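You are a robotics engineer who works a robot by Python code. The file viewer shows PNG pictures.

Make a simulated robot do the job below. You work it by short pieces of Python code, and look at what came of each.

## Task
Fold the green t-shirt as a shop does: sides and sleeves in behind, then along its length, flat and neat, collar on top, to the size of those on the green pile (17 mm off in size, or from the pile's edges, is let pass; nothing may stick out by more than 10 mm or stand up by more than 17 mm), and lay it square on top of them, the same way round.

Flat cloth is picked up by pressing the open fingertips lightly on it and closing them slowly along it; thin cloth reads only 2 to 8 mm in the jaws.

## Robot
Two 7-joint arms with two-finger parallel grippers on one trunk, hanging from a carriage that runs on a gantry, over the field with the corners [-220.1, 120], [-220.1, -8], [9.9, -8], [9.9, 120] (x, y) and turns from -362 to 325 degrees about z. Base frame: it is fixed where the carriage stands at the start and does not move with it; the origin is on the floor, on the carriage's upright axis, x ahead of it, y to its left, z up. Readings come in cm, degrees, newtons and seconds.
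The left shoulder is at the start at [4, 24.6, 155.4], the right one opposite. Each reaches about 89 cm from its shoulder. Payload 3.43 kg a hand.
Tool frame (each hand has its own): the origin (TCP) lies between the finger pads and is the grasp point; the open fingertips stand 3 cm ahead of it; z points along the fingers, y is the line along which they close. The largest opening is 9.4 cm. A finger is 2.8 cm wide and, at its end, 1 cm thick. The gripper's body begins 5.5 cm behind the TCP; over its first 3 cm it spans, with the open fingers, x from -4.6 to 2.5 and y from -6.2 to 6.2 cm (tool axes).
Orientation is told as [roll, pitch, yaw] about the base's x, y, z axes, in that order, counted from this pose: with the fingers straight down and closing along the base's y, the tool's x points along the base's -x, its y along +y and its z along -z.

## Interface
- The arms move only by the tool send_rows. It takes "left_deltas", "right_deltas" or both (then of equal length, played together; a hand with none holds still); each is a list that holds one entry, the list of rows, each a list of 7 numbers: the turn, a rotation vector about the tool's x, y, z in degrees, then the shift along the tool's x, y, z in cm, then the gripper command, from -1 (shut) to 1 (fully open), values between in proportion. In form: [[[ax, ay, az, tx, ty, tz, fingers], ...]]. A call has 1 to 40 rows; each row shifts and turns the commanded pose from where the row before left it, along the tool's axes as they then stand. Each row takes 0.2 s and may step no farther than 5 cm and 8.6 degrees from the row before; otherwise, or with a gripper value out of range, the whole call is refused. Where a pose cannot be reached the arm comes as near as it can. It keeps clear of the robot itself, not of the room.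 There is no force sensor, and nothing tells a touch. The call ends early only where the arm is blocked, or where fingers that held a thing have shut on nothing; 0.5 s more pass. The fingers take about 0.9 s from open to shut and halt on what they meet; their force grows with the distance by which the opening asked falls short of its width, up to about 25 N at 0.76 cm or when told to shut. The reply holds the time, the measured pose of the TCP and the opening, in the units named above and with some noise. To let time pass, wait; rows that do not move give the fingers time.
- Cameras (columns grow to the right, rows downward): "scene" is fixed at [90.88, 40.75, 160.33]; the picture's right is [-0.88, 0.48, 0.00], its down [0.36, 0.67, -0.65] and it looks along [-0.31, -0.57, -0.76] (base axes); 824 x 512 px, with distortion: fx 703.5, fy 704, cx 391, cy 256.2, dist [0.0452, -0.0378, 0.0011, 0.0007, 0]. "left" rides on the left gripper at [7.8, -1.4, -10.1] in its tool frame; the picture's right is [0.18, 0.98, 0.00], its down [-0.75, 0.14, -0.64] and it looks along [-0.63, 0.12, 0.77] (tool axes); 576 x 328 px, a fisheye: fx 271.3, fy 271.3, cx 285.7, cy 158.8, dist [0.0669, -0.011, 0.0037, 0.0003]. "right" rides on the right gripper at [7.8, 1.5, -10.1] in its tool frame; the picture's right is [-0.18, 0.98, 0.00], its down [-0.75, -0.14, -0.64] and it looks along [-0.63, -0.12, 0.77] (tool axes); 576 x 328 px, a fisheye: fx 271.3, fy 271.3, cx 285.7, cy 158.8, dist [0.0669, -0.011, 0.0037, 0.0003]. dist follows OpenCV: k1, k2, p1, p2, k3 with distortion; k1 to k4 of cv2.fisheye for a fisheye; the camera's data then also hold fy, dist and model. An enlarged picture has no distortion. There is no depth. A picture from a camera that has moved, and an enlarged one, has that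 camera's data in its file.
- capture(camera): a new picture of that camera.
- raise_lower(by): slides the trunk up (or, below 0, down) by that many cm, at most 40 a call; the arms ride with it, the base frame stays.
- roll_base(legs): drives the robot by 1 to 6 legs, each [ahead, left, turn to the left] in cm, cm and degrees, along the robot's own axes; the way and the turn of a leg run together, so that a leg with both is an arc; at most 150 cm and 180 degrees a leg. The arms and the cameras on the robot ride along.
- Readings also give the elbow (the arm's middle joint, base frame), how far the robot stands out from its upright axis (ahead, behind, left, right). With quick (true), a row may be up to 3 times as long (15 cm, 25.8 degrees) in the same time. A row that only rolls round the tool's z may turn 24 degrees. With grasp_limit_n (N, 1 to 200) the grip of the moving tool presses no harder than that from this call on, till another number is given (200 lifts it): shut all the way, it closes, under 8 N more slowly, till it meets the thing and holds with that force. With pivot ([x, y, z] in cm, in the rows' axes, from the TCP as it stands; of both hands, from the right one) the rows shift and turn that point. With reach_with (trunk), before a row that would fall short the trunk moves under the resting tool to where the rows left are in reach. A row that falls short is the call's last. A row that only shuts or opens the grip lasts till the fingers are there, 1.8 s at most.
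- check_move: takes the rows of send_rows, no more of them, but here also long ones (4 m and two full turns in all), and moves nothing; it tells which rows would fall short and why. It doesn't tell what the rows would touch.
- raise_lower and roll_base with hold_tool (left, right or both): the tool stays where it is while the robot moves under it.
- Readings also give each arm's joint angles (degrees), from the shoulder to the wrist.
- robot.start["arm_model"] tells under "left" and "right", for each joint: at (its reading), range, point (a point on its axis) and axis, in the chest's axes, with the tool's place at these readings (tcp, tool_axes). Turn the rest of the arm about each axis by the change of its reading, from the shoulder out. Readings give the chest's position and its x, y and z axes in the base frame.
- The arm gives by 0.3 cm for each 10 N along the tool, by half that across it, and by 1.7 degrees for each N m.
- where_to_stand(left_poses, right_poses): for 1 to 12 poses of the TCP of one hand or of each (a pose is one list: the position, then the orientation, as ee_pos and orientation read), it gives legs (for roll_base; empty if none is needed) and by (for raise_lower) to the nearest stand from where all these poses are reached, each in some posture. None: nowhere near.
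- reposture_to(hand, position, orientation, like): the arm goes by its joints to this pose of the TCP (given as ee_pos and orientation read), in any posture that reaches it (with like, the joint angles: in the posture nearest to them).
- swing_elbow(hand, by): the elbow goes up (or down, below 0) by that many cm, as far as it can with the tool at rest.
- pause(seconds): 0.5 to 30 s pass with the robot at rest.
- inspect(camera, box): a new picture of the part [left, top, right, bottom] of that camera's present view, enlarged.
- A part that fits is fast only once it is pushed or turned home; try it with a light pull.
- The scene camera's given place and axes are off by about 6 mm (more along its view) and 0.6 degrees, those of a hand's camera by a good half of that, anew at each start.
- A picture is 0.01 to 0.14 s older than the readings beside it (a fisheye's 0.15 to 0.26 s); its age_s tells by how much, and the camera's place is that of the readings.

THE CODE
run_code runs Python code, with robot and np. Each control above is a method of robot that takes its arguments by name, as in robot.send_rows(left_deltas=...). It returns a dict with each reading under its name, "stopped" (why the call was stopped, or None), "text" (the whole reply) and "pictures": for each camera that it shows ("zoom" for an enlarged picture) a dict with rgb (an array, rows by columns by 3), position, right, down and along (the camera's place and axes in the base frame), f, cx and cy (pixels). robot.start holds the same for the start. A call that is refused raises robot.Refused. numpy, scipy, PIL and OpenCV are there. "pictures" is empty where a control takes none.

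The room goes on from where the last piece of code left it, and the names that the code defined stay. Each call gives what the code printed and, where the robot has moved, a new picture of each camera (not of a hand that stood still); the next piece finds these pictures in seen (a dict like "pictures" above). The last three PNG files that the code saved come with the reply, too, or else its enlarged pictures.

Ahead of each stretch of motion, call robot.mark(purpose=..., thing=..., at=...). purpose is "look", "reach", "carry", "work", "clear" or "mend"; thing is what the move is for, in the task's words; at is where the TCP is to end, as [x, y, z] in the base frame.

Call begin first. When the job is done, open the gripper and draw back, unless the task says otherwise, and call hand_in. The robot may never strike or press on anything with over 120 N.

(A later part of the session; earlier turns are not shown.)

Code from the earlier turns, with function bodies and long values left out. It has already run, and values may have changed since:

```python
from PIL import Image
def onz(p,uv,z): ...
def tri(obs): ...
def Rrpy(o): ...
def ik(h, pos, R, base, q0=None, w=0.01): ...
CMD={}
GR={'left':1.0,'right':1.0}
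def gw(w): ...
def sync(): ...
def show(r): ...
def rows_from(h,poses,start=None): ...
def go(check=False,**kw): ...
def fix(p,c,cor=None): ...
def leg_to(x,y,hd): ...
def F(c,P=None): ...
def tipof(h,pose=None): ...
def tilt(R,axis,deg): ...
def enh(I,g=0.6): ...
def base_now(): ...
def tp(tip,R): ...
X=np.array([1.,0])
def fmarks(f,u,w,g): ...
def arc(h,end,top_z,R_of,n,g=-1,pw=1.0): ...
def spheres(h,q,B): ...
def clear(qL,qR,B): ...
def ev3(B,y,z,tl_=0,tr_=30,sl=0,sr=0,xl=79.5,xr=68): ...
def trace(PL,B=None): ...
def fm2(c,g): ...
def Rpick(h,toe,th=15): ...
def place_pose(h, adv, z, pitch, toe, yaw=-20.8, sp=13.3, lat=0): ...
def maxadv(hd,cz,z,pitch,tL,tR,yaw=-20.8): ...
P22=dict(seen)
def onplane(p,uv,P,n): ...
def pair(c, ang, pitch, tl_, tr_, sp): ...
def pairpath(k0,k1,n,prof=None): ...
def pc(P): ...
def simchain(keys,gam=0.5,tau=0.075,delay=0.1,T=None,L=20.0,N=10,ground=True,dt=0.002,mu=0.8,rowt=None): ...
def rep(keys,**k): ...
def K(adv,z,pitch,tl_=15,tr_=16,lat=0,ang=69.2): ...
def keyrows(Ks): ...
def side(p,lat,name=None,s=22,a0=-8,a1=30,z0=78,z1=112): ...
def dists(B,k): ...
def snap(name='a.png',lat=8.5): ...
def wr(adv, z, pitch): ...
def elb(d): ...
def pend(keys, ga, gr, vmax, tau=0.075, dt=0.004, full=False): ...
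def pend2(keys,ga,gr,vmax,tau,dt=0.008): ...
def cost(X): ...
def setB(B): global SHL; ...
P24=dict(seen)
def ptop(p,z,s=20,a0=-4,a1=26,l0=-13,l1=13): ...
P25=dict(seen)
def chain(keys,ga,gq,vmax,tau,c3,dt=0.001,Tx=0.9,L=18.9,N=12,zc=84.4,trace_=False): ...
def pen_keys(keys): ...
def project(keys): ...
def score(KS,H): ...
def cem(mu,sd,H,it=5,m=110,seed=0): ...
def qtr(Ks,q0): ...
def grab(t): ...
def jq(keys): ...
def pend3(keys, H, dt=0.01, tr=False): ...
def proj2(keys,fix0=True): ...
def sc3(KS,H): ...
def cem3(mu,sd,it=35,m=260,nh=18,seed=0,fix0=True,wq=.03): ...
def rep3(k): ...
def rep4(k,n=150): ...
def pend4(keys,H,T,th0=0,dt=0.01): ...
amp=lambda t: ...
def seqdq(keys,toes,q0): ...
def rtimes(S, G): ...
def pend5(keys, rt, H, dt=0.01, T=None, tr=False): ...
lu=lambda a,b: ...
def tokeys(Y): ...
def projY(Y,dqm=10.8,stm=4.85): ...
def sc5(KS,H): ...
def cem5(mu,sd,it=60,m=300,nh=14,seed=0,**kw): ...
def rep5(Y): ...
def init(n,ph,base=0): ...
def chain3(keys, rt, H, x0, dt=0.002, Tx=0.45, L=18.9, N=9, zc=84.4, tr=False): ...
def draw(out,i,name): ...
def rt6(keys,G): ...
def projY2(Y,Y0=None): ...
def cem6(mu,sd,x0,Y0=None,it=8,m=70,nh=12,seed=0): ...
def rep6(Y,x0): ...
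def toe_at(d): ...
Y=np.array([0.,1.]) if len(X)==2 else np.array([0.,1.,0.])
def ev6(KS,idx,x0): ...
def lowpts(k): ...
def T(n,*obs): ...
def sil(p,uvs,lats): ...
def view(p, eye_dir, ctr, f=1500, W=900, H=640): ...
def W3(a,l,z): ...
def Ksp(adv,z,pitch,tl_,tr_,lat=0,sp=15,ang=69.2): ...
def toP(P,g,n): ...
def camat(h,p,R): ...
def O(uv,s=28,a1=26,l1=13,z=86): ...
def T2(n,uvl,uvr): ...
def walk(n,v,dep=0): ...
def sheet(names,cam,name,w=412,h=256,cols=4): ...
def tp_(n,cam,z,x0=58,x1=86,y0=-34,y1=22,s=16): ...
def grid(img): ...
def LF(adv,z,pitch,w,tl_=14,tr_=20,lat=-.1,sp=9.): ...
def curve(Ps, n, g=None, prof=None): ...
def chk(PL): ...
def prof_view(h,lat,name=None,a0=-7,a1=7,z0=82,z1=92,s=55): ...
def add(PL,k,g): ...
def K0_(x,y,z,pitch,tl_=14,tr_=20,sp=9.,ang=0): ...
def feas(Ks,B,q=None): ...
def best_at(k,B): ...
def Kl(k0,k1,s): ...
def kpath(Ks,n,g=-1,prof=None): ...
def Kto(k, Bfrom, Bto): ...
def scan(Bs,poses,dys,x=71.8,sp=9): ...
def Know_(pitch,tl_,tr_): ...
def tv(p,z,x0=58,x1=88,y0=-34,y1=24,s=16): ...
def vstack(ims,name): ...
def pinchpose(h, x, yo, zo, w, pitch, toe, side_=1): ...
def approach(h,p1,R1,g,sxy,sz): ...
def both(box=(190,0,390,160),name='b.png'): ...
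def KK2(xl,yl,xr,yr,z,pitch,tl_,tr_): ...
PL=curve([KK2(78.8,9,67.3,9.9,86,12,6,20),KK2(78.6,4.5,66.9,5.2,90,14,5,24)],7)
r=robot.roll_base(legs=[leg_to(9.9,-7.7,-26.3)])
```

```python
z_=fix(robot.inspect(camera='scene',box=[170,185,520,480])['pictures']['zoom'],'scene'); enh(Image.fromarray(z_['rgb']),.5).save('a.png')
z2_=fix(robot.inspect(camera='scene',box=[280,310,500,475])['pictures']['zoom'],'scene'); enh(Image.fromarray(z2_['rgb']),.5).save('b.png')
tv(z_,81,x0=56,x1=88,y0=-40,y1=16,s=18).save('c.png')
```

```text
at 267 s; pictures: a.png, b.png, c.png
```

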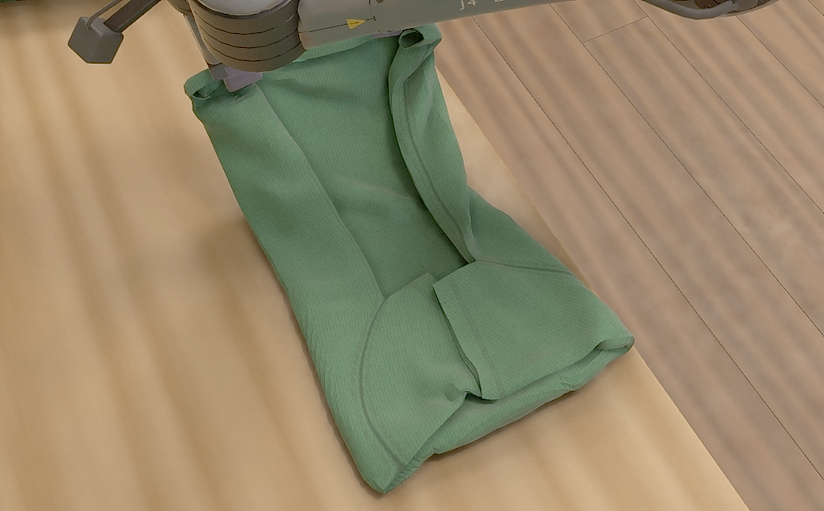

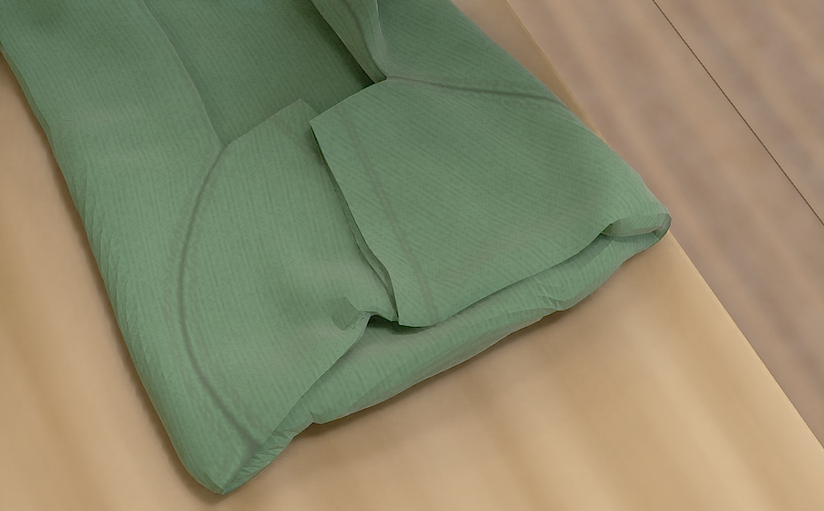

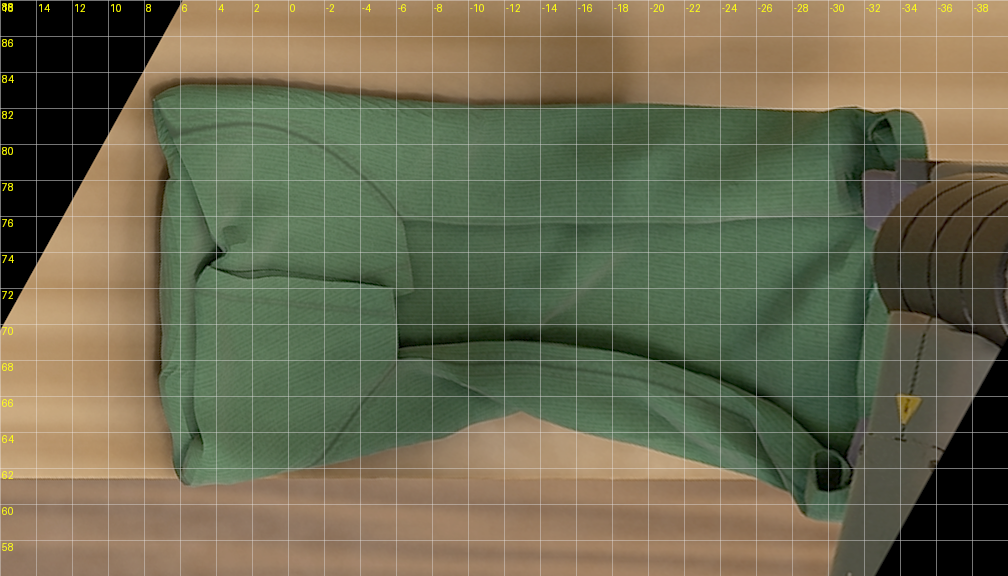

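```python
s22=F('scene',P22); l22=F('left',P22); r22=F('right',P22)
for n,p in (('l',l22),('r',r22)): print(n,np.round(p['position'],1))
def tipcam(p,h):
    c={'left':([7.8,-1.4,-10.1],[.18,.98,0],[-.75,.14,-.64],[-.63,.12,.77]),'right':([7.8,1.5,-10.1],[-.18,.98,0],[-.75,-.14,-.64],[-.63,-.12,.77])}[h]
    Rm=np.array([p['right'],p['down'],p['along']]).T@np.linalg.inv(np.array(c[1:]).T); return np.array(p['position'])-Rm@np.array(c[0])+3*Rm[:,2]
tl22,tr22=tipcam(P22['left'],'left'),tipcam(P22['right'],'right'); print(tl22.round(1),tr22.round(1))
for dy in (-1,0,1,2):
    Pn=onplane(s22,[(315,405),(424,351.7),(265.7,265),(422.7,221.7),(365,347)],[0,tl22[1]+dy,0],np.array([0,1.,0])); print(dy,Pn.round(1).tolist(),np.linalg.norm(Pn[0]-Pn[1]).round(1),np.linalg.norm(Pn[2]-Pn[3]).round(1))
ims_=[enh(Image.fromarray(P_[c]['rgb'][:230,:300] if c=='scene' else P_[c]['rgb']).resize((600,400),Image.BICUBIC),.55) for P_ in (P24,P25) for c in ('scene','left','right')]
W_=Image.new('RGB',(1800,800))
for i,I in enumerate(ims_): W_.paste(I,(600*(i%3),400*(i//3)))
W_.save('a.png')
```

```text
l [ 89.6  -3.5 117.4]
r [ 54.7  -2.9 115.7]
[ 79.6  -2.4 105.7] [ 67.2  -2.5 106. ]
-1 [[79.7, -3.4, 76.4], [62.9, -3.4, 76.6], [82.1, -3.4, 107.2], [64.0, -3.4, 104.0], [71.9, -3.4, 84.6]] 16.8 18.4
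0 [[80.0, -2.4, 78.3], [63.5, -2.4, 78.5], [82.3, -2.4, 108.4], [64.6, -2.4, 105.3], [72.3, -2.4, 86.3]] 16.5 18.0
1 [[80.3, -1.4, 80.2], [64.2, -1.4, 80.3], [82.5, -1.4, 109.6], [65.3, -1.4, 106.5], [72.8, -1.4, 88.0]] 16.1 17.5
2 [[80.5, -0.4, 82.1], [64.8, -0.4, 82.2], [82.8, -0.4, 110.8], [65.9, -0.4, 107.8], [73.3, -0.4, 89.7]] 15.7 17.1
at 267 s; pictures: a.png
```

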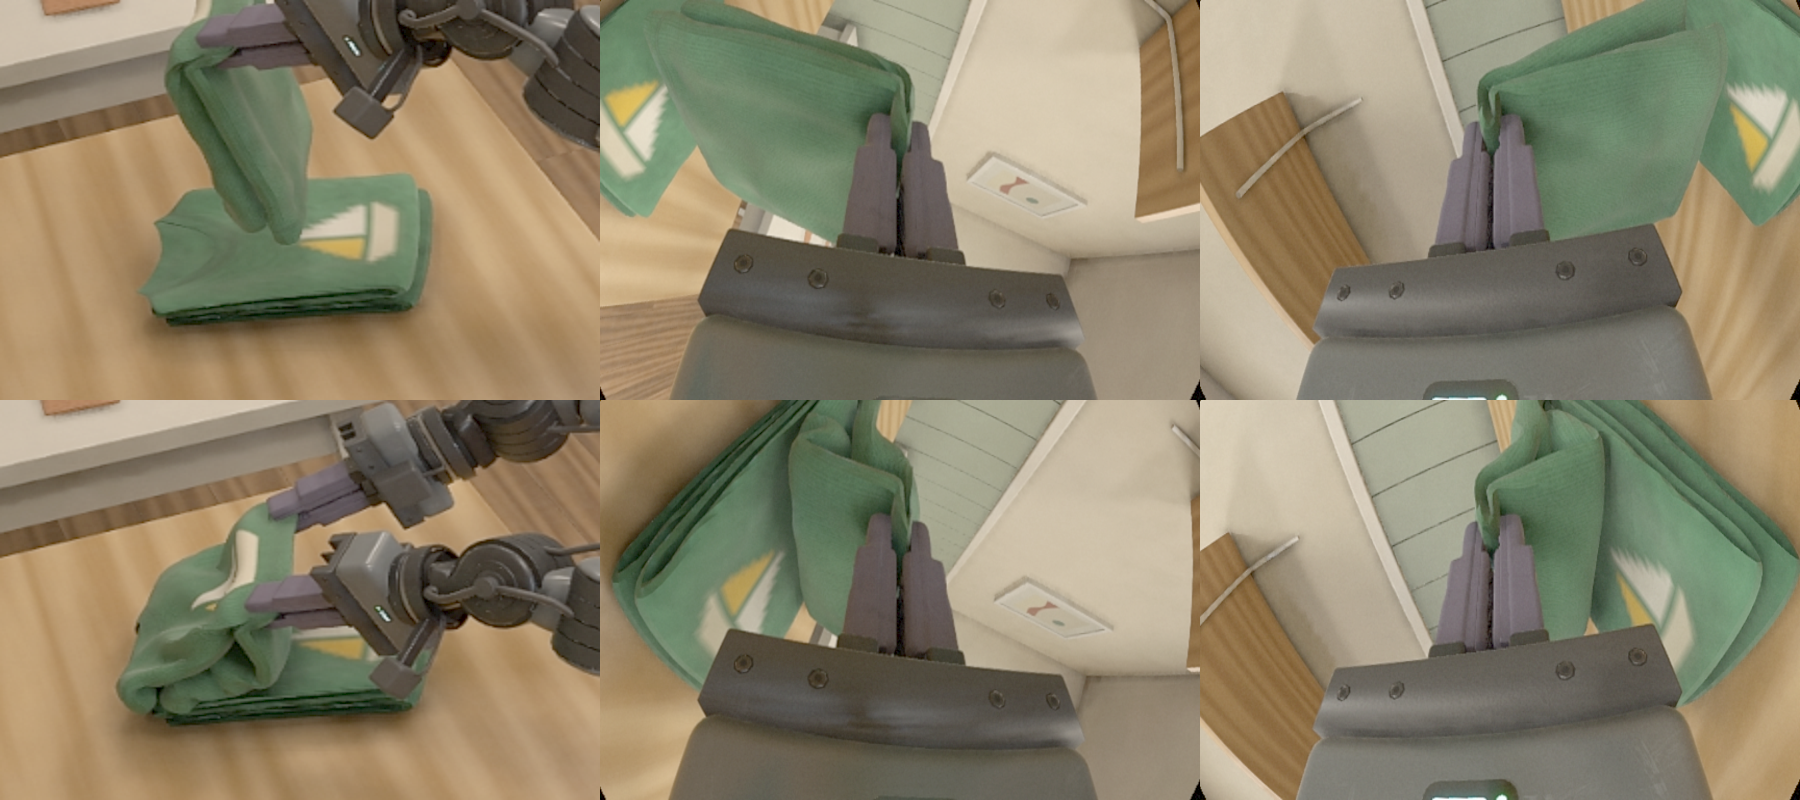

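```python
PL=curve([KK2(78.6,-28,66.9,-27.3,86,16,5,24),KK2(78.6,-29.3,67,-28.7,81.3,17,5,22)],7)
for h in PL:
    p,R,_g=PL[h][-1]; PL[h]+=[(p,R,gw(1.6)),(p+[0,0,.2],R,gw(3)),(p+[0,-.3,.6],R,gw(4))]+[(p+[0,-.5,dz],R,gw(4)) for dz in (2,4,6,7.5)]
q=trace(PL)
if chk(PL):
    robot.mark(purpose='mend',thing='hem of the green t-shirt',at=[float(v) for v in PL['right'][-1][0].round(1)])
    r=go(**PL)
```

```text
[(5.7, 0), (5.5, 0), (6.3, 0), (6.7, 0), (5.1, 0), (5.0, 0), (4.4, 0), (4.4, 0), (4.6, 0), (3.9, 0), (3.8, 0), (2.7, 0), (4.0, 0), (3.3, 0)]
{'left': array([  60.,   -9.,   16.,   35.,  -23.,  -91., -132.]), 'right': array([ 79.,  -5., -88.,  60., -79., -37., 122.])}
every row is in reach {'left': (np.float64(2.0), np.float64(0.7)), 'right': (np.float64(2.0), np.float64(0.8))}
t 274.7 stopped None chest [9.89, -7.69, 123.75] base [9.84, -7.63, -26.1]
  left [78.82, -28.72, 91.62] [16.9, -4.6, 178.5] w 4.05 q [63.1, -6.1, 14.6, 28.4, -37.2, -87.4, -119.0]
  right [65.87, -28.17, 91.45] [-18.0, -21.1, 6.7] w 4.02 q [71.0, -5.6, -72.3, 58.1, -82.5, -51.7, 113.7]
  err left [-0.04  0.21 -0.04]
  err right [-0.01  0.22 -0.01]
at 275 s; pictures: scene, right, left
```

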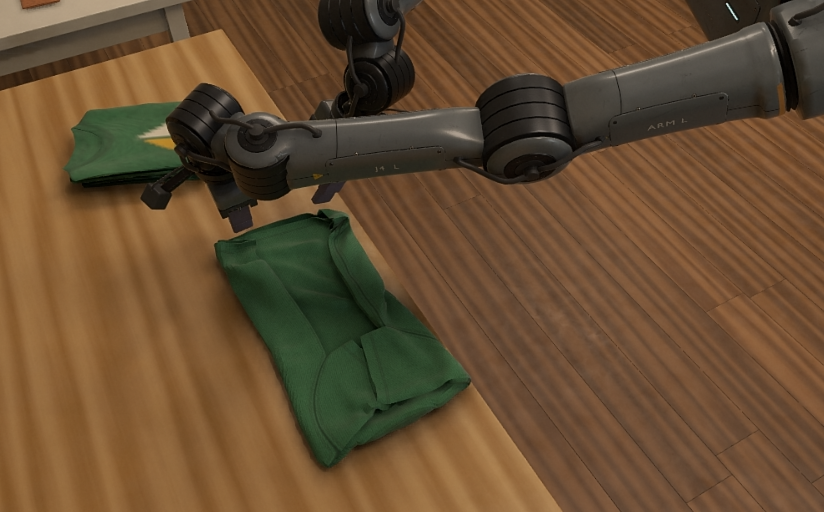

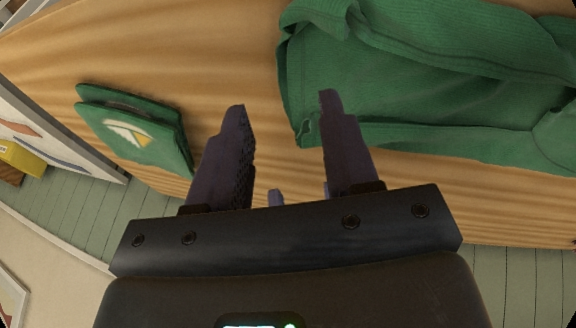

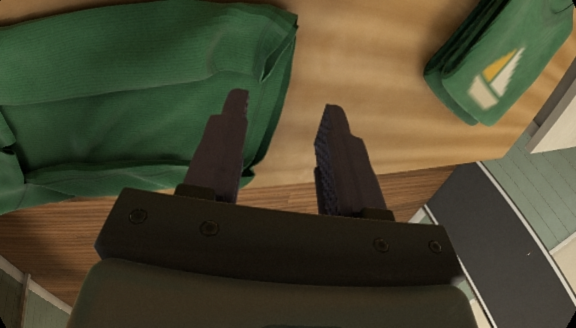

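```python
z_=fix(robot.inspect(camera='scene',box=[190,190,410,340])['pictures']['zoom'],'scene'); enh(Image.fromarray(z_['rgb']),.5).save('a.png')
za=fix(robot.inspect(camera='right',box=[260,0,460,160])['pictures']['zoom'],'right'); zb=fix(robot.inspect(camera='left',box=[150,0,350,200])['pictures']['zoom'],'left')
enh(Image.fromarray(np.hstack([za['rgb'],zb['rgb']])),.55).save('b.png')
z3=fix(robot.inspect(camera='scene',box=[170,185,520,480])['pictures']['zoom'],'scene'); tv(z3,80.8,x0=56,x1=88,y0=-38,y1=14,s=20).save('c.png')
```

```text
at 275 s; pictures: a.png, b.png, c.png
```

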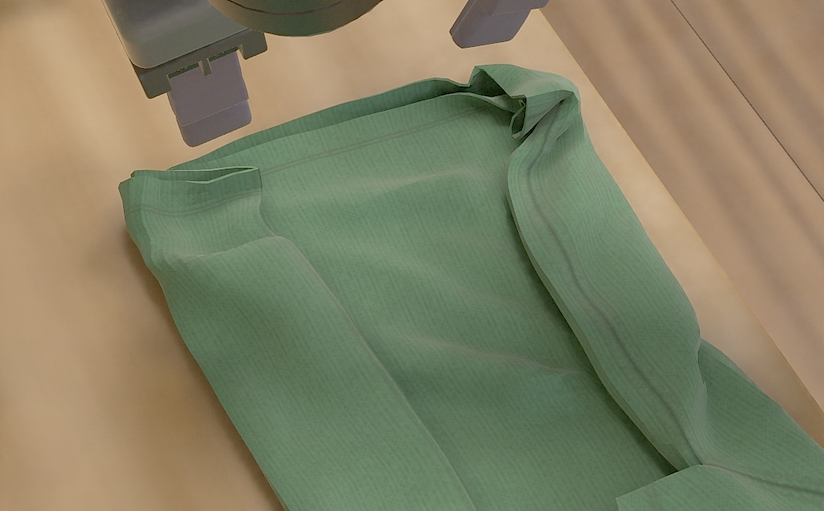

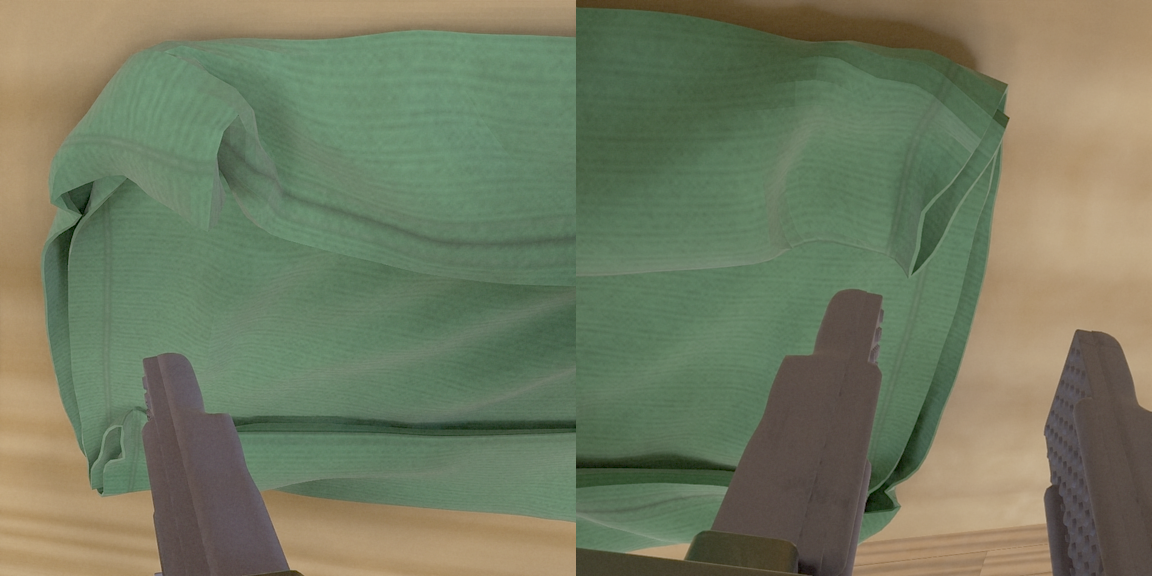

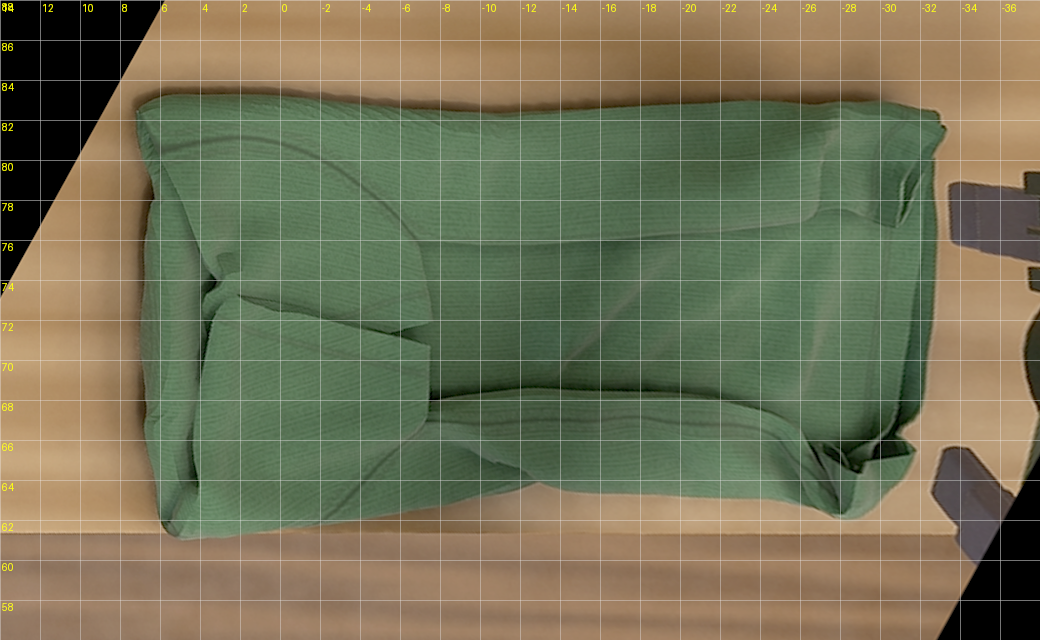

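```python
def TW(n,*obs):
    X_,e=tri(obs); print(n,X_,e); return X_
TW('flap1 corner',(z_,(258,168)),(zb,(912-576,276)),(za,(122,426)))
TW('flap1 fold top',(z_,(133,171)),(zb,(1008-576,117)))
TW('panel fold top',(z_,(119,184)),(zb,(1006-576,83)))
TW('flap1 seam valley',(z_,(262,215)),(zb,(850-576,243)))
TW('flap1 seam crest',(z_,(285,238)),(zb,(788-576,248)))
TW('flap2 corner',(z_,(514,137)),(za,(210,228)))
TW('flap2 a',(z_,(526,97)),(za,(218,150)))
TW('flap2 b',(z_,(473,66)),(za,(50,185)))
TW('flap2 c',(z_,(577,92)),(za,(165,45)))
for z in (81,82,83): print(z,onz(zb,[(975-576,250),(985-576,260),(945-576,400),(935-576,395)],z).round(1).tolist(),onz(z_,[(250,131),(255,140),(400,86),(400,101)],z).round(1).tolist())
print(za['position'].round(1),zb['position'].round(1))
```

```text
flap1 corner [ 76.82 -29.91  82.03] [0.18, 0.19, 0.07]
flap1 fold top [ 81.67 -32.2   82.02] [0.03, 0.03]
panel fold top [ 82.42 -32.07  81.71] [0.04, 0.04]
flap1 seam valley [ 77.33 -28.23  80.84] [0.18, 0.18]
flap1 seam crest [ 77.03 -26.39  80.91] [0.09, 0.09]
flap2 corner [ 66.43 -26.04  82.27] [0.33, 0.33]
flap2 a [ 64.7  -26.56  82.7 ] [0.6, 0.6]
flap2 b [ 65.82 -31.01  81.6 ] [0.07, 0.07]
flap2 c [ 62.4  -27.45  81.52] [0.05, 0.05]
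81 [[77.1, -32.4, 81.0], [76.8, -32.8, 81.0], [70.7, -32.4, 81.0], [70.9, -32.0, 81.0]] [[76.1, -32.8, 81.0], [76.1, -32.2, 81.0], [69.1, -32.1, 81.0], [69.5, -31.3, 81.0]]
82 [[77.7, -32.0, 82.0], [77.3, -32.4, 82.0], [71.5, -32.0, 82.0], [71.8, -31.6, 82.0]] [[76.3, -31.9, 82.0], [76.3, -31.3, 82.0], [69.4, -31.2, 82.0], [69.8, -30.4, 82.0]]
83 [[78.2, -31.6, 83.0], [77.9, -32.0, 83.0], [72.4, -31.6, 83.0], [72.6, -31.2, 83.0]] [[76.5, -31.0, 83.0], [76.5, -30.4, 83.0], [69.7, -30.3, 83.0], [70.0, -29.4, 83.0]]
[ 54.5 -24.8  97.6] [ 87.4 -24.9 100.4]
at 275 s; pictures: none, as the robot has not moved
```

```python
robot.mark(purpose='mend',thing='collar of the green t-shirt',at=[82,-1,91.6])
r=robot.roll_base(legs=[leg_to(9.9,-7.7,-4)],hold_tool='right'); show(r); sync(); print(base_now(),tipof('left'),tipof('right')); print(r['text'] if r['stopped'] else '')
B=base_now()
for yaw in (-90,90):
    print(yaw,ik('left',*tp(np.array([72.7,5.6,80.6]),Rrpy([0,0,yaw])),B,q0=r['left_joint angles']))
```

```text
t 278.3 stopped None chest [9.89, -7.66, 123.67] base [9.87, -7.71, -3.4]
  left [81.54, 0.03, 91.66] [16.9, -4.7, -158.4] w 4.05 q [63.1, -6.2, 14.8, 28.6, -37.4, -87.7, -118.8]
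  right [66.18, -27.12, 91.39] [-18.2, -21.0, 7.6] w 4.02 q [86.0, 23.9, -98.0, 89.0, -84.0, -30.8, 148.7]
(9.89, -7.66, -3.4, 123.67) [81.64236076 -0.86744695 88.79921143] [ 67.31627174 -27.91369776  88.72937406]

-90 (array([  36.,   -5.,   -3.,   66.,   -9., -102.,  -72.]), 0.0, 0.0)
90 (array([  77.,   13.,  -89.,   42.,  -79.,   -7., -148.]), 0.0, 0.0)
at 278 s; pictures: scene, right, left
```

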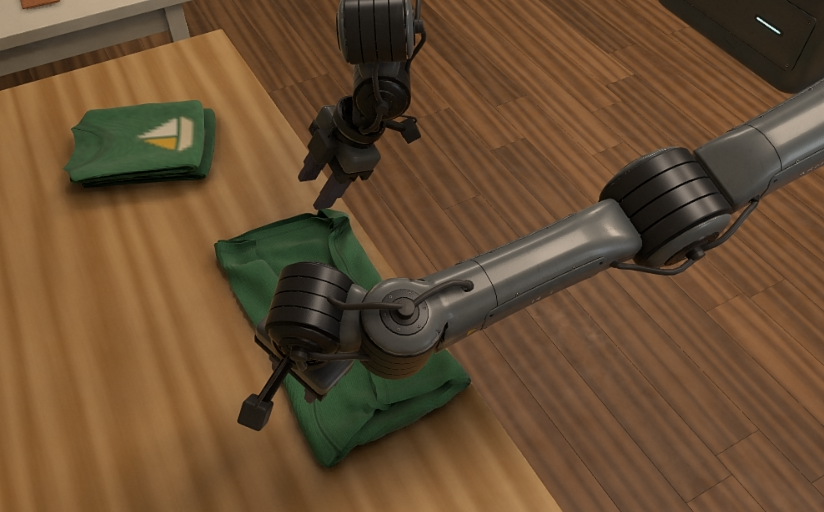

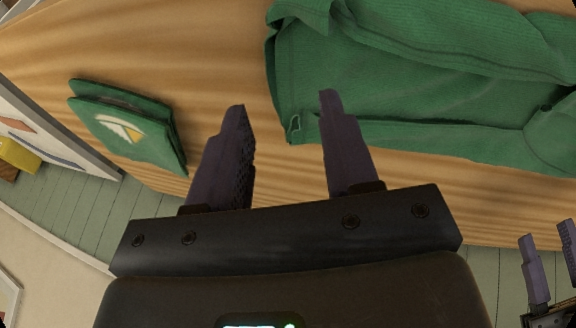

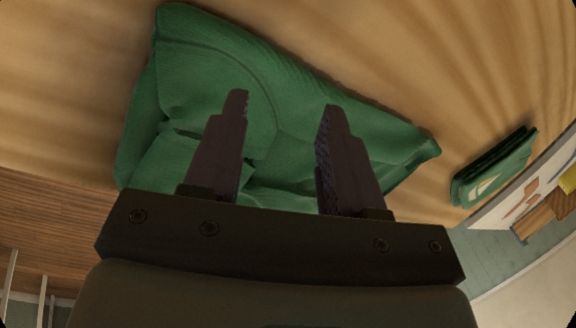

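```python
RL=Rrpy([0,0,-90]); RR_=tilt(Rrpy([0,0,0]),Y,-8); print(RR_[:,2])
PL=curve([{'left':tp(np.array([75,5,88.]),Rrpy([0,0,-110])),'right':tp(np.array([73,-29,89.]),tilt(Rrpy([0,0,0]),Y,-14))},{'left':tp(np.array([72.4,6.2,85.]),RL),'right':tp(np.array([76.5,-29.6,86.5]),RR_)}],11,g={'left':gw(2.6),'right':gw(2.4)})
q=trace(PL)
if chk(PL):
    robot.mark(purpose='mend',thing='collar of the green t-shirt',at=[float(v) for v in PL['left'][-1][0].round(1)])
    r=go(**PL); za,zb=both((150,0,430,200))
```

```text
[ 0.1391731   0.         -0.99026807]
[(19.9, 0), (20.3, 0), (20.4, 0), (20.6, 0), (20.5, 0), (22.3, 0), (21.6, 0), (24.0, 0), (23.7, 0), (24.4, 0), (24.4, 0)]
{'left': array([  37.,   -6.,    1.,   71.,  -18., -109.,  -66.]), 'right': array([  87.,   12., -103.,   43.,  -71.,    4.,  119.])}
every row is in reach {'left': (np.float64(1.7), np.float64(10.2)), 'right': (np.float64(1.3), np.float64(3.6))}
Traceback (most recent call last):
  File "code169", line 6, in <module>
    r=go(**PL); za,zb=both((150,0,430,200))
  File "code7", line 29, in go
    r=robot.send_rows(**a,**ex); show(r)
Refused: row 3 steps farther than a row can; nothing moved
at 278 s; pictures: scene
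```

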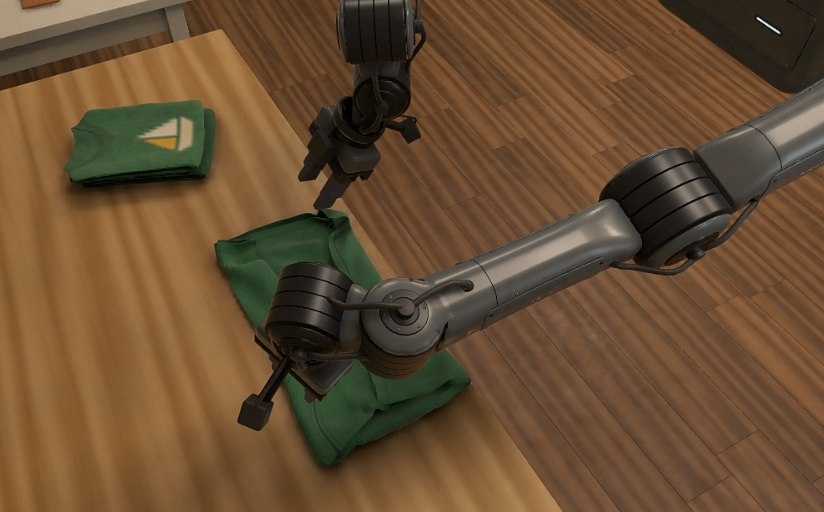

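```python
def chk(PL,quick=False):
    t=robot.check_move(**{h+'_deltas':[rows_from(h,PL[h])] for h in PL})['text']
    mx={h:(float(np.linalg.norm(np.array(rows_from(h,PL[h]))[:,3:6],axis=1).max().round(1)),float(np.linalg.norm(np.array(rows_from(h,PL[h]))[:,:3],axis=1).max().round(1))) for h in PL}
    print(t,mx); return 'every row is in reach' in t and (quick or all(a<=4.95 and b<=8.55 for a,b in mx.values()))
PL=curve([{'left':tp(np.array([75,5,88.]),tilt(Rrpy([0,0,-124]),X,-8)),'right':tp(np.array([73,-29,89.]),tilt(Rrpy([0,0,0]),Y,-14))},{'left':tp(np.array([72.4,6.2,85.]),RL),'right':tp(np.array([76.5,-29.6,86.5]),RR_)}],11,g={'left':gw(2.6),'right':gw(2.4)})
if chk(PL):
    r=go(**PL); za,zb=both((150,0,430,200))
```

```text
every row is in reach {'left': (1.7, 7.8), 'right': (1.3, 3.6)}
t 281.0 stopped None chest [9.88, -7.69, 123.68] base [9.87, -7.71, -3.4]
  left [72.34, 6.12, 87.94] [0.1, 0.2, -90.1] w 2.64 q [37.3, -6.9, 2.3, 70.4, -22.4, -109.0, -63.3]
  right [76.04, -29.68, 89.52] [0.1, -8.2, 0.2] w 2.4 q [87.1, 13.3, -103.1, 44.1, -71.0, 4.0, 119.2]
  err left [-0.06 -0.08 -0.06]
  err right [-0.04 -0.08  0.05]
at 281 s; pictures: scene, right, left, b.png
```

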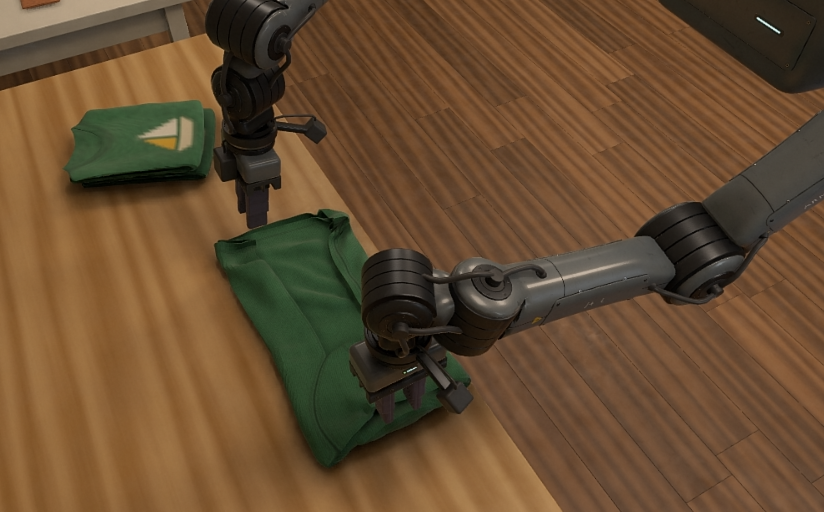

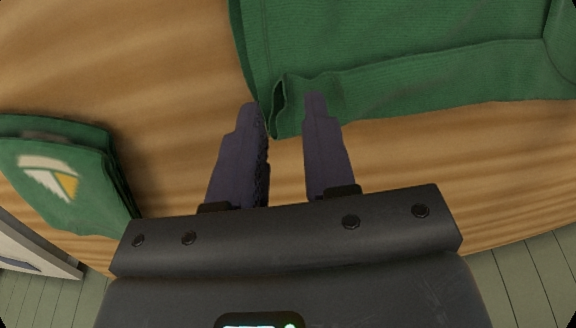

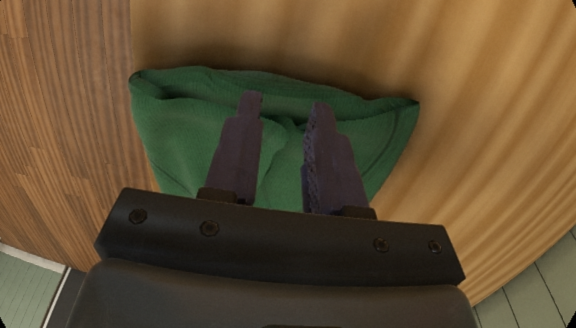

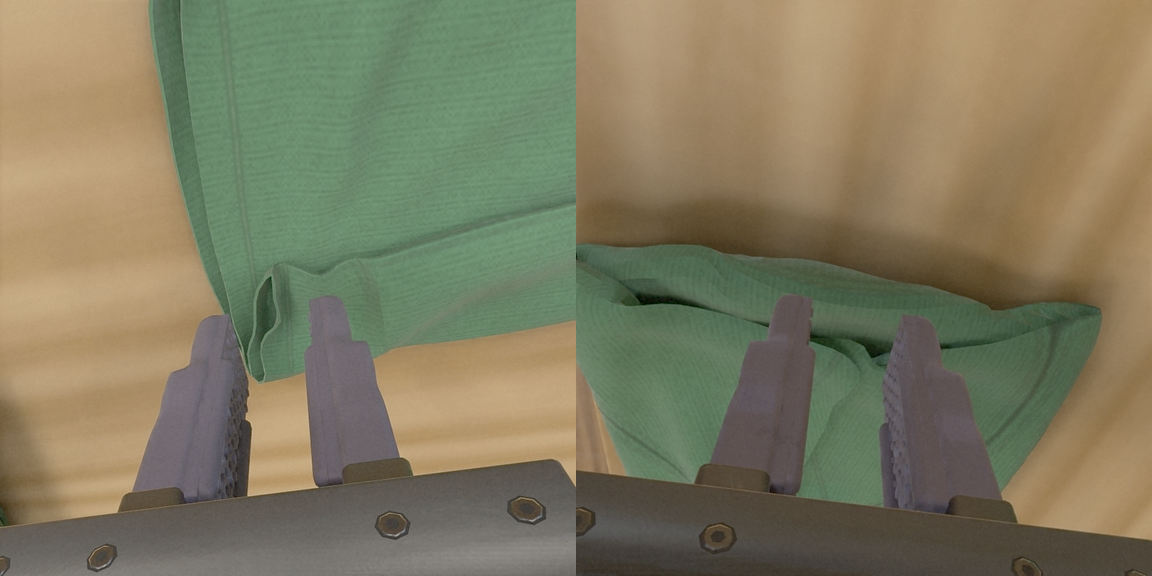

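```python
zb=fix(robot.inspect(camera='left',box=[120,40,430,170])['pictures']['zoom'],'left')
vstack([tv(zb,81.3,x0=58,x1=86,y0=-4,y1=14,s=28),],'a.png')
zs_=fix(robot.inspect(camera='scene',box=[310,360,480,475])['pictures']['zoom'],'scene'); enh(Image.fromarray(zs_['rgb']),.5).save('b.png')
vstack([tv(z3,81.3,x0=58,x1=86,y0=-4,y1=14,s=28)],'c.png')
```

```text
at 281 s; pictures: a.png, b.png, c.png
```

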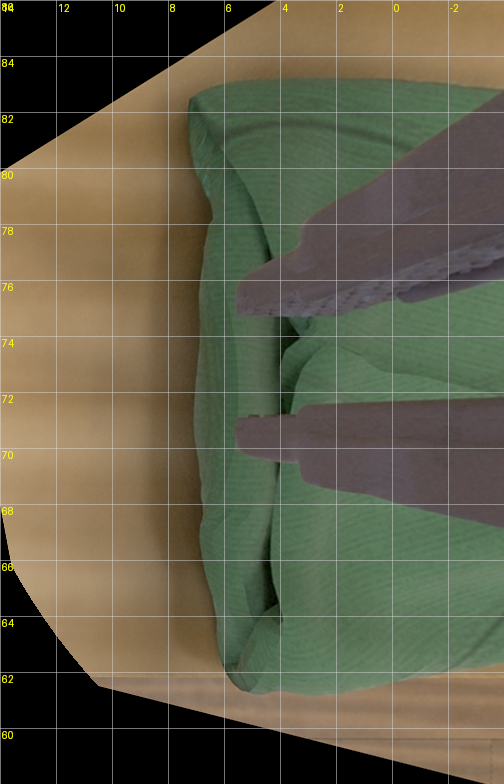

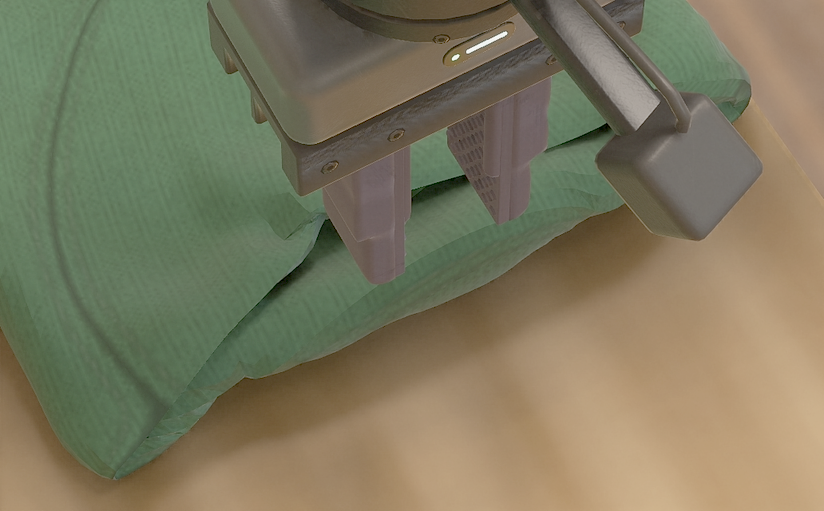

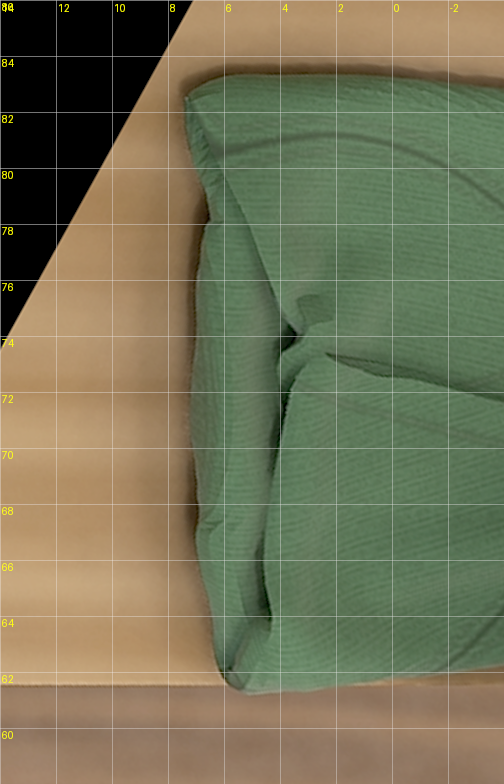

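```python
def tips(h,pts,R,gs):
    gs=gs if isinstance(gs,(list,tuple)) else [gs]*len(pts)
    return [tp(np.array(p,float),R)+(g,) for p,g in zip(pts,gs)]
c_=[72.4,5.6]
PL={'left':tips('left',[[72.4,5.8,83.6],c_+[82],c_+[81],c_+[80.45]],RL,gw(2.8))+tips('left',[c_+[80.45]]*6,RL,[gw(2.2),gw(1.6),gw(1.2),-1,-1,-1])+tips('left',[[72.4,5.6,81.3],[72.4,5.3,83],[72.4,4.8,85],[72.4,4.3,86.7],[72.4,4,87.5]],RL,-1)}
if chk(PL):
    robot.mark(purpose='mend',thing='collar of the green t-shirt',at=[float(v) for v in PL['left'][-1][0].round(1)])
    r=go(**PL)
    zs_=fix(robot.inspect(camera='scene',box=[290,330,500,500])['pictures']['zoom'],'scene'); enh(Image.fromarray(zs_['rgb']),.5).save('b.png')
```

```text
every row is in reach {'left': (2.1, 0.0)}
t 290.4 stopped None chest [9.89, -7.69, 123.68] base [9.87, -7.71, -3.4]
  left [72.39, 3.95, 90.48] [0.1, 0.2, -90.1] w 0.0 q [39.1, -8.9, 1.4, 71.2, -21.9, -111.8, -61.8]
  right [76.06, -29.68, 89.53] [0.0, -8.3, 0.2] w 2.4 q [87.1, 13.3, -103.1, 44.2, -71.0, 3.9, 119.3]
  err left [-0.01 -0.05 -0.02]
at 290 s; pictures: scene, left, b.png
```

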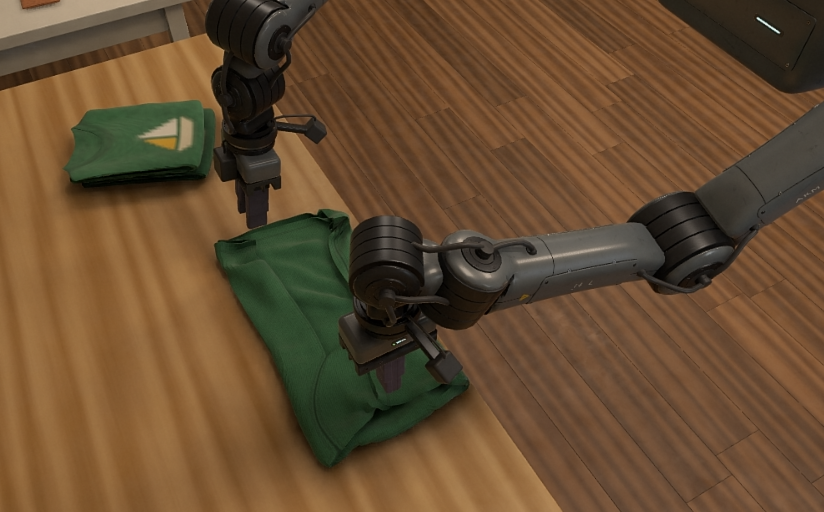

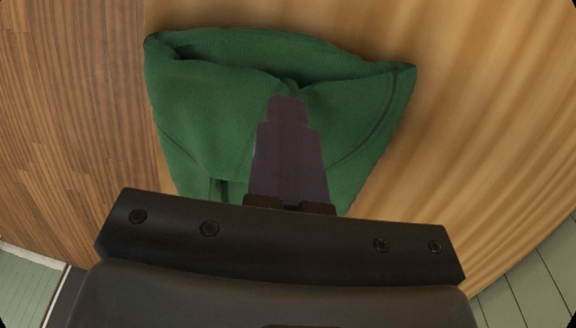

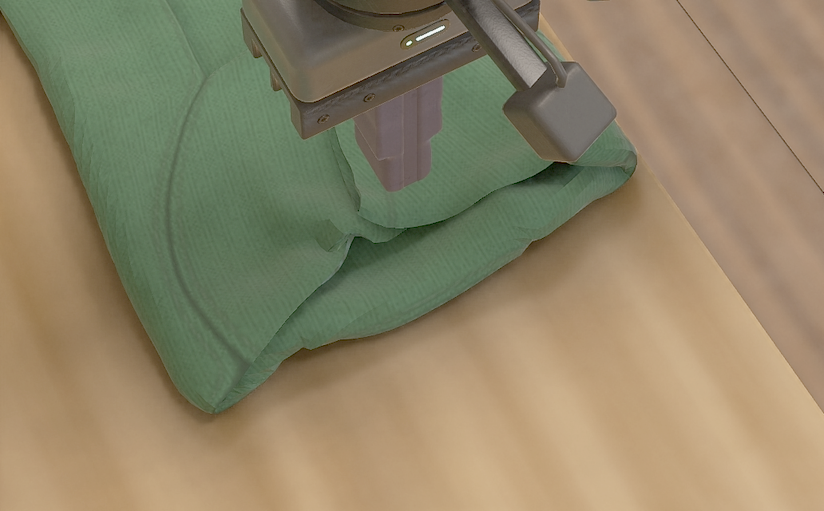

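```python
c_=[72.4,5.7]
PL={'left':tips('left',[[72.4,4.6,86.2],[72.4,5.3,84.2],c_+[82.2],c_+[80.9],c_+[80.3],c_+[80.1]],RL,[gw(2.5),gw(3.8),gw(3.8),gw(3.8),gw(3.8),gw(3.8)])+tips('left',[c_+[80.1]]*7,RL,[gw(3.2),gw(2.6),gw(2),gw(1.4),-1,-1,-1])}
if chk(PL):
    robot.mark(purpose='mend',thing='collar of the green t-shirt',at=[float(v) for v in PL['left'][-1][0].round(1)])
    r=go(**PL)
    if r['left_grip_width']>.08:
        r=go(left=tips('left',[[72.4,5.6,81],[72.4,5.3,82.7],[72.4,4.8,84.7],[72.4,4.3,86.5],[72.4,4,87.5]],RL,-1))
    zs_=fix(robot.inspect(camera='scene',box=[290,330,500,500])['pictures']['zoom'],'scene'); enh(Image.fromarray(zs_['rgb']),.5).save('b.png')
```

```text
every row is in reach {'left': (2.1, 0.0)}
t 298.7 stopped None chest [9.93, -7.69, 123.68] base [9.87, -7.71, -3.4]
  left [72.52, 5.62, 83.35] [0.1, 0.1, -90.1] w 0.42 q [36.2, -5.4, 0.1, 64.8, -22.6, -101.9, -61.6]
  right [76.1, -29.67, 89.55] [0.1, -8.3, 0.2] w 2.4 q [87.1, 13.3, -103.1, 44.2, -71.0, 3.9, 119.3]
  err left [ 0.12 -0.08  0.25]
t 300.2 stopped None chest [9.88, -7.69, 123.68] base [9.87, -7.71, -3.4]
  left [72.39, 3.9, 90.47] [-0.1, 0.2, -90.1] w 0.39 q [39.3, -9.0, 1.5, 70.8, -22.3, -111.9, -61.5]
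  right [76.04, -29.68, 89.53] [0.0, -8.3, 0.2] w 2.4 q [87.1, 13.3, -103.1, 44.2, -71.0, 3.9, 119.3]
  err left [-0.01 -0.1  -0.03]
at 300 s; pictures: scene, left, b.png
```

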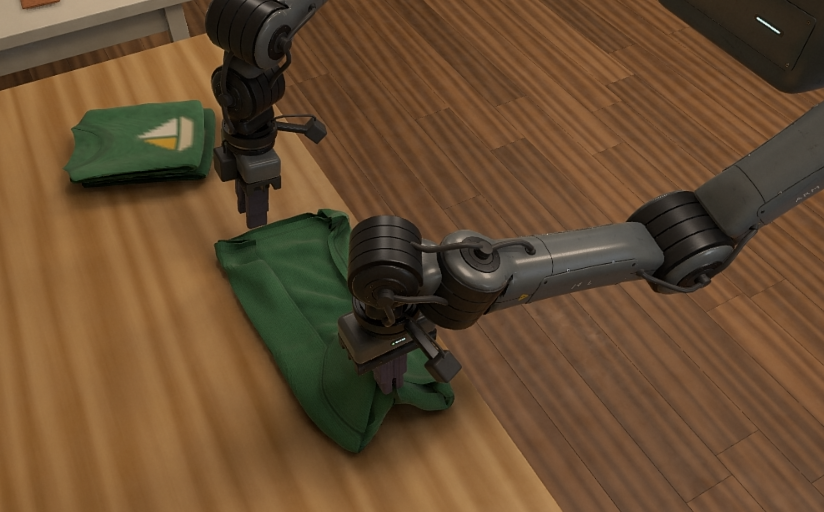

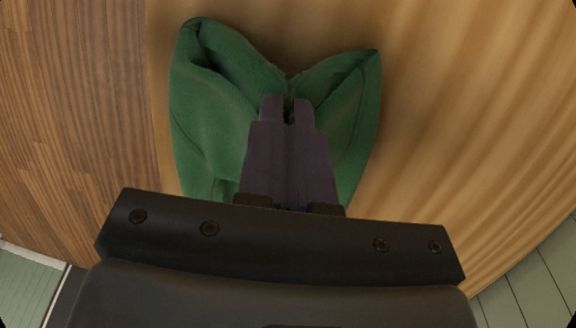

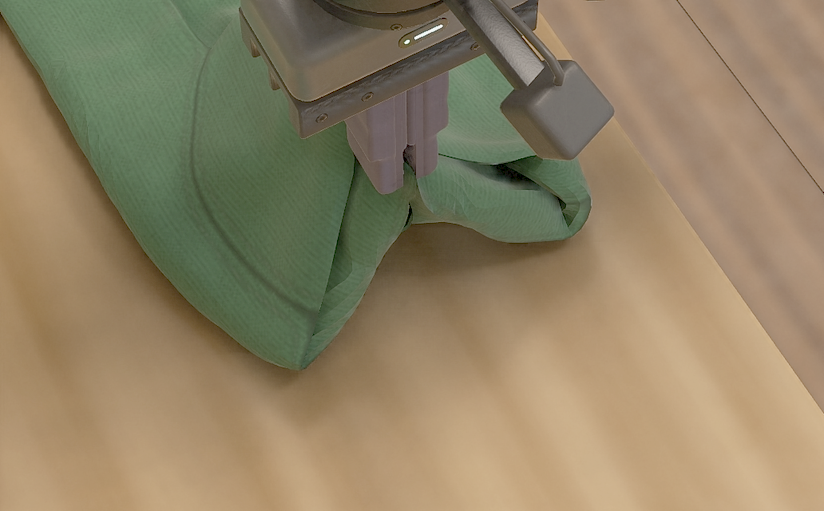

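```python
c_=[72.4,5.7]
PL={'left':tips('left',[[72.4,4.3,86.6],[72.4,4.8,85.2],[72.4,5.2,83.7],[72.4,5.5,82.3],c_+[81.2],c_+[80.5],c_+[80.25]],RL,-1)+tips('left',[c_+[80.25]]*6,RL,[gw(1.4),gw(2.3),gw(3.2),gw(4.1),gw(4.8),gw(4.8)])+tips('left',[c_+[81.3],c_+[83],[72.4,5.4,85],[72.4,5,86.5]],RL,gw(4.8))}
if chk(PL):
    robot.mark(purpose='mend',thing='collar of the green t-shirt',at=[float(v) for v in PL['left'][-1][0].round(1)])
    r=go(**PL)
    zs_=fix(robot.inspect(camera='scene',box=[290,330,500,500])['pictures']['zoom'],'scene'); enh(Image.fromarray(zs_['rgb']),.5).save('b.png')
    zb=fix(robot.inspect(camera='left',box=[120,10,450,210])['pictures']['zoom'],'left'); enh(Image.fromarray(zb['rgb']),.5).save('a.png')
```

```text
every row is in reach {'left': (2.0, 0.0)}
t 304.5 stopped None chest [9.89, -7.68, 123.68] base [9.87, -7.71, -3.4]
  left [72.39, 4.97, 89.47] [0.2, 0.2, -90.1] w 4.83 q [38.4, -8.2, 2.3, 70.9, -23.2, -110.7, -61.7]
  right [76.05, -29.67, 89.53] [0.1, -8.3, 0.2] w 2.4 q [87.1, 13.3, -103.1, 44.2, -71.0, 3.9, 119.3]
  err left [-0.01 -0.03 -0.03]
at 304 s; pictures: scene, left, b.png, a.png
```

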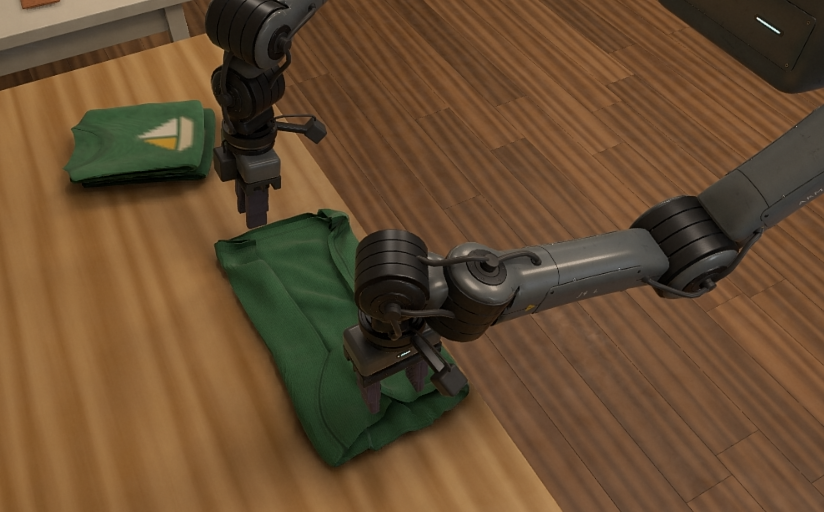

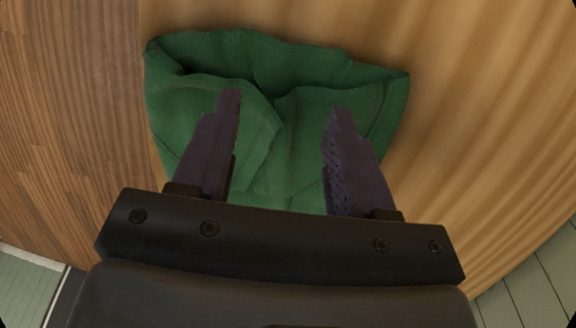

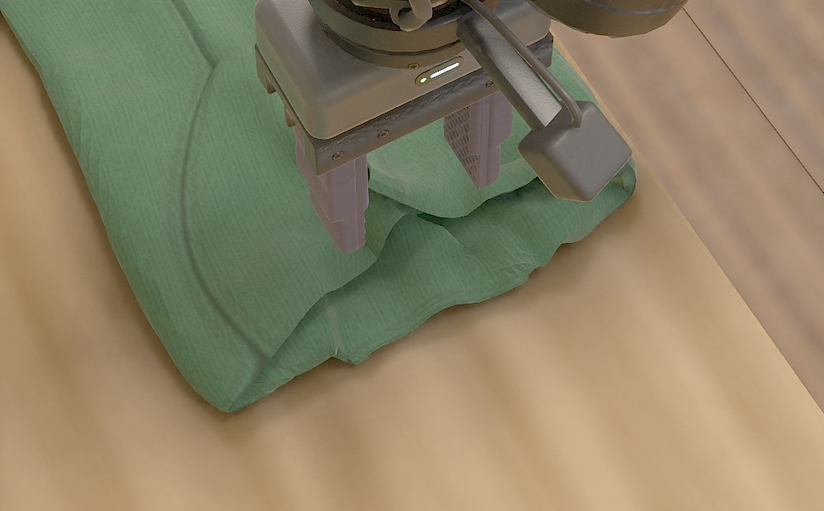

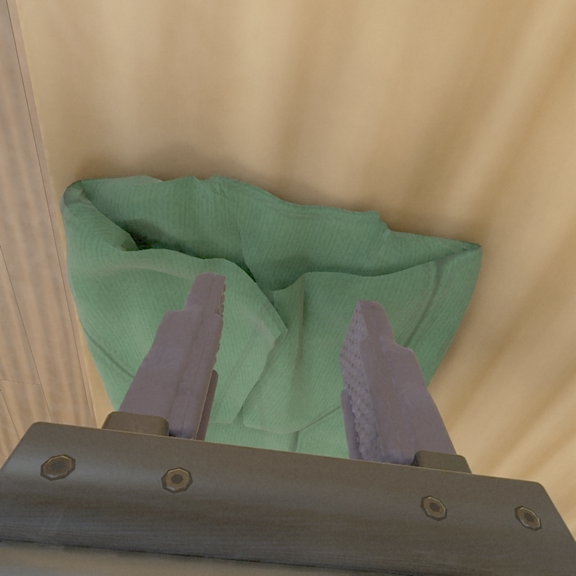

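```python
import time
rs=robot.capture(camera='scene'); rl=robot.capture(camera='left'); rr=robot.capture(camera='right')
ps=fix(rs['pictures']['scene'],'scene'); pl=fix(rl['pictures']['left'],'left'); pr=fix(rr['pictures']['right'],'right')
enh(Image.fromarray(np.hstack([pl['rgb'],pr['rgb']])).resize((1728,492)),.6).save('b.png')
z=robot.inspect(camera='scene',box=[150,90,470,330])['pictures']['zoom']; zs=fix(z,'scene')
enh(Image.fromarray(zs['rgb']),.6).save('a.png')
tv(zs,80.5,56,90,-38,14,18).save('c.png')
print(CMD, GR)
```

```text
{'left': (array([72.4,  5. , 89.5]), array([[-0.,  1.,  0.],
       [ 1.,  0.,  0.],
       [ 0.,  0., -1.]])), 'right': (array([ 76.0824807 , -29.6       ,  89.47080421]), array([[-0.99026807, -0.        ,  0.1391731 ],
       [ 0.        ,  1.        ,  0.        ],
       [-0.1391731 ,  0.        , -0.99026807]]))} {'left': 0.02127659574468077, 'right': -0.4893617021276596}
at 304 s; pictures: b.png, a.png, c.png
```

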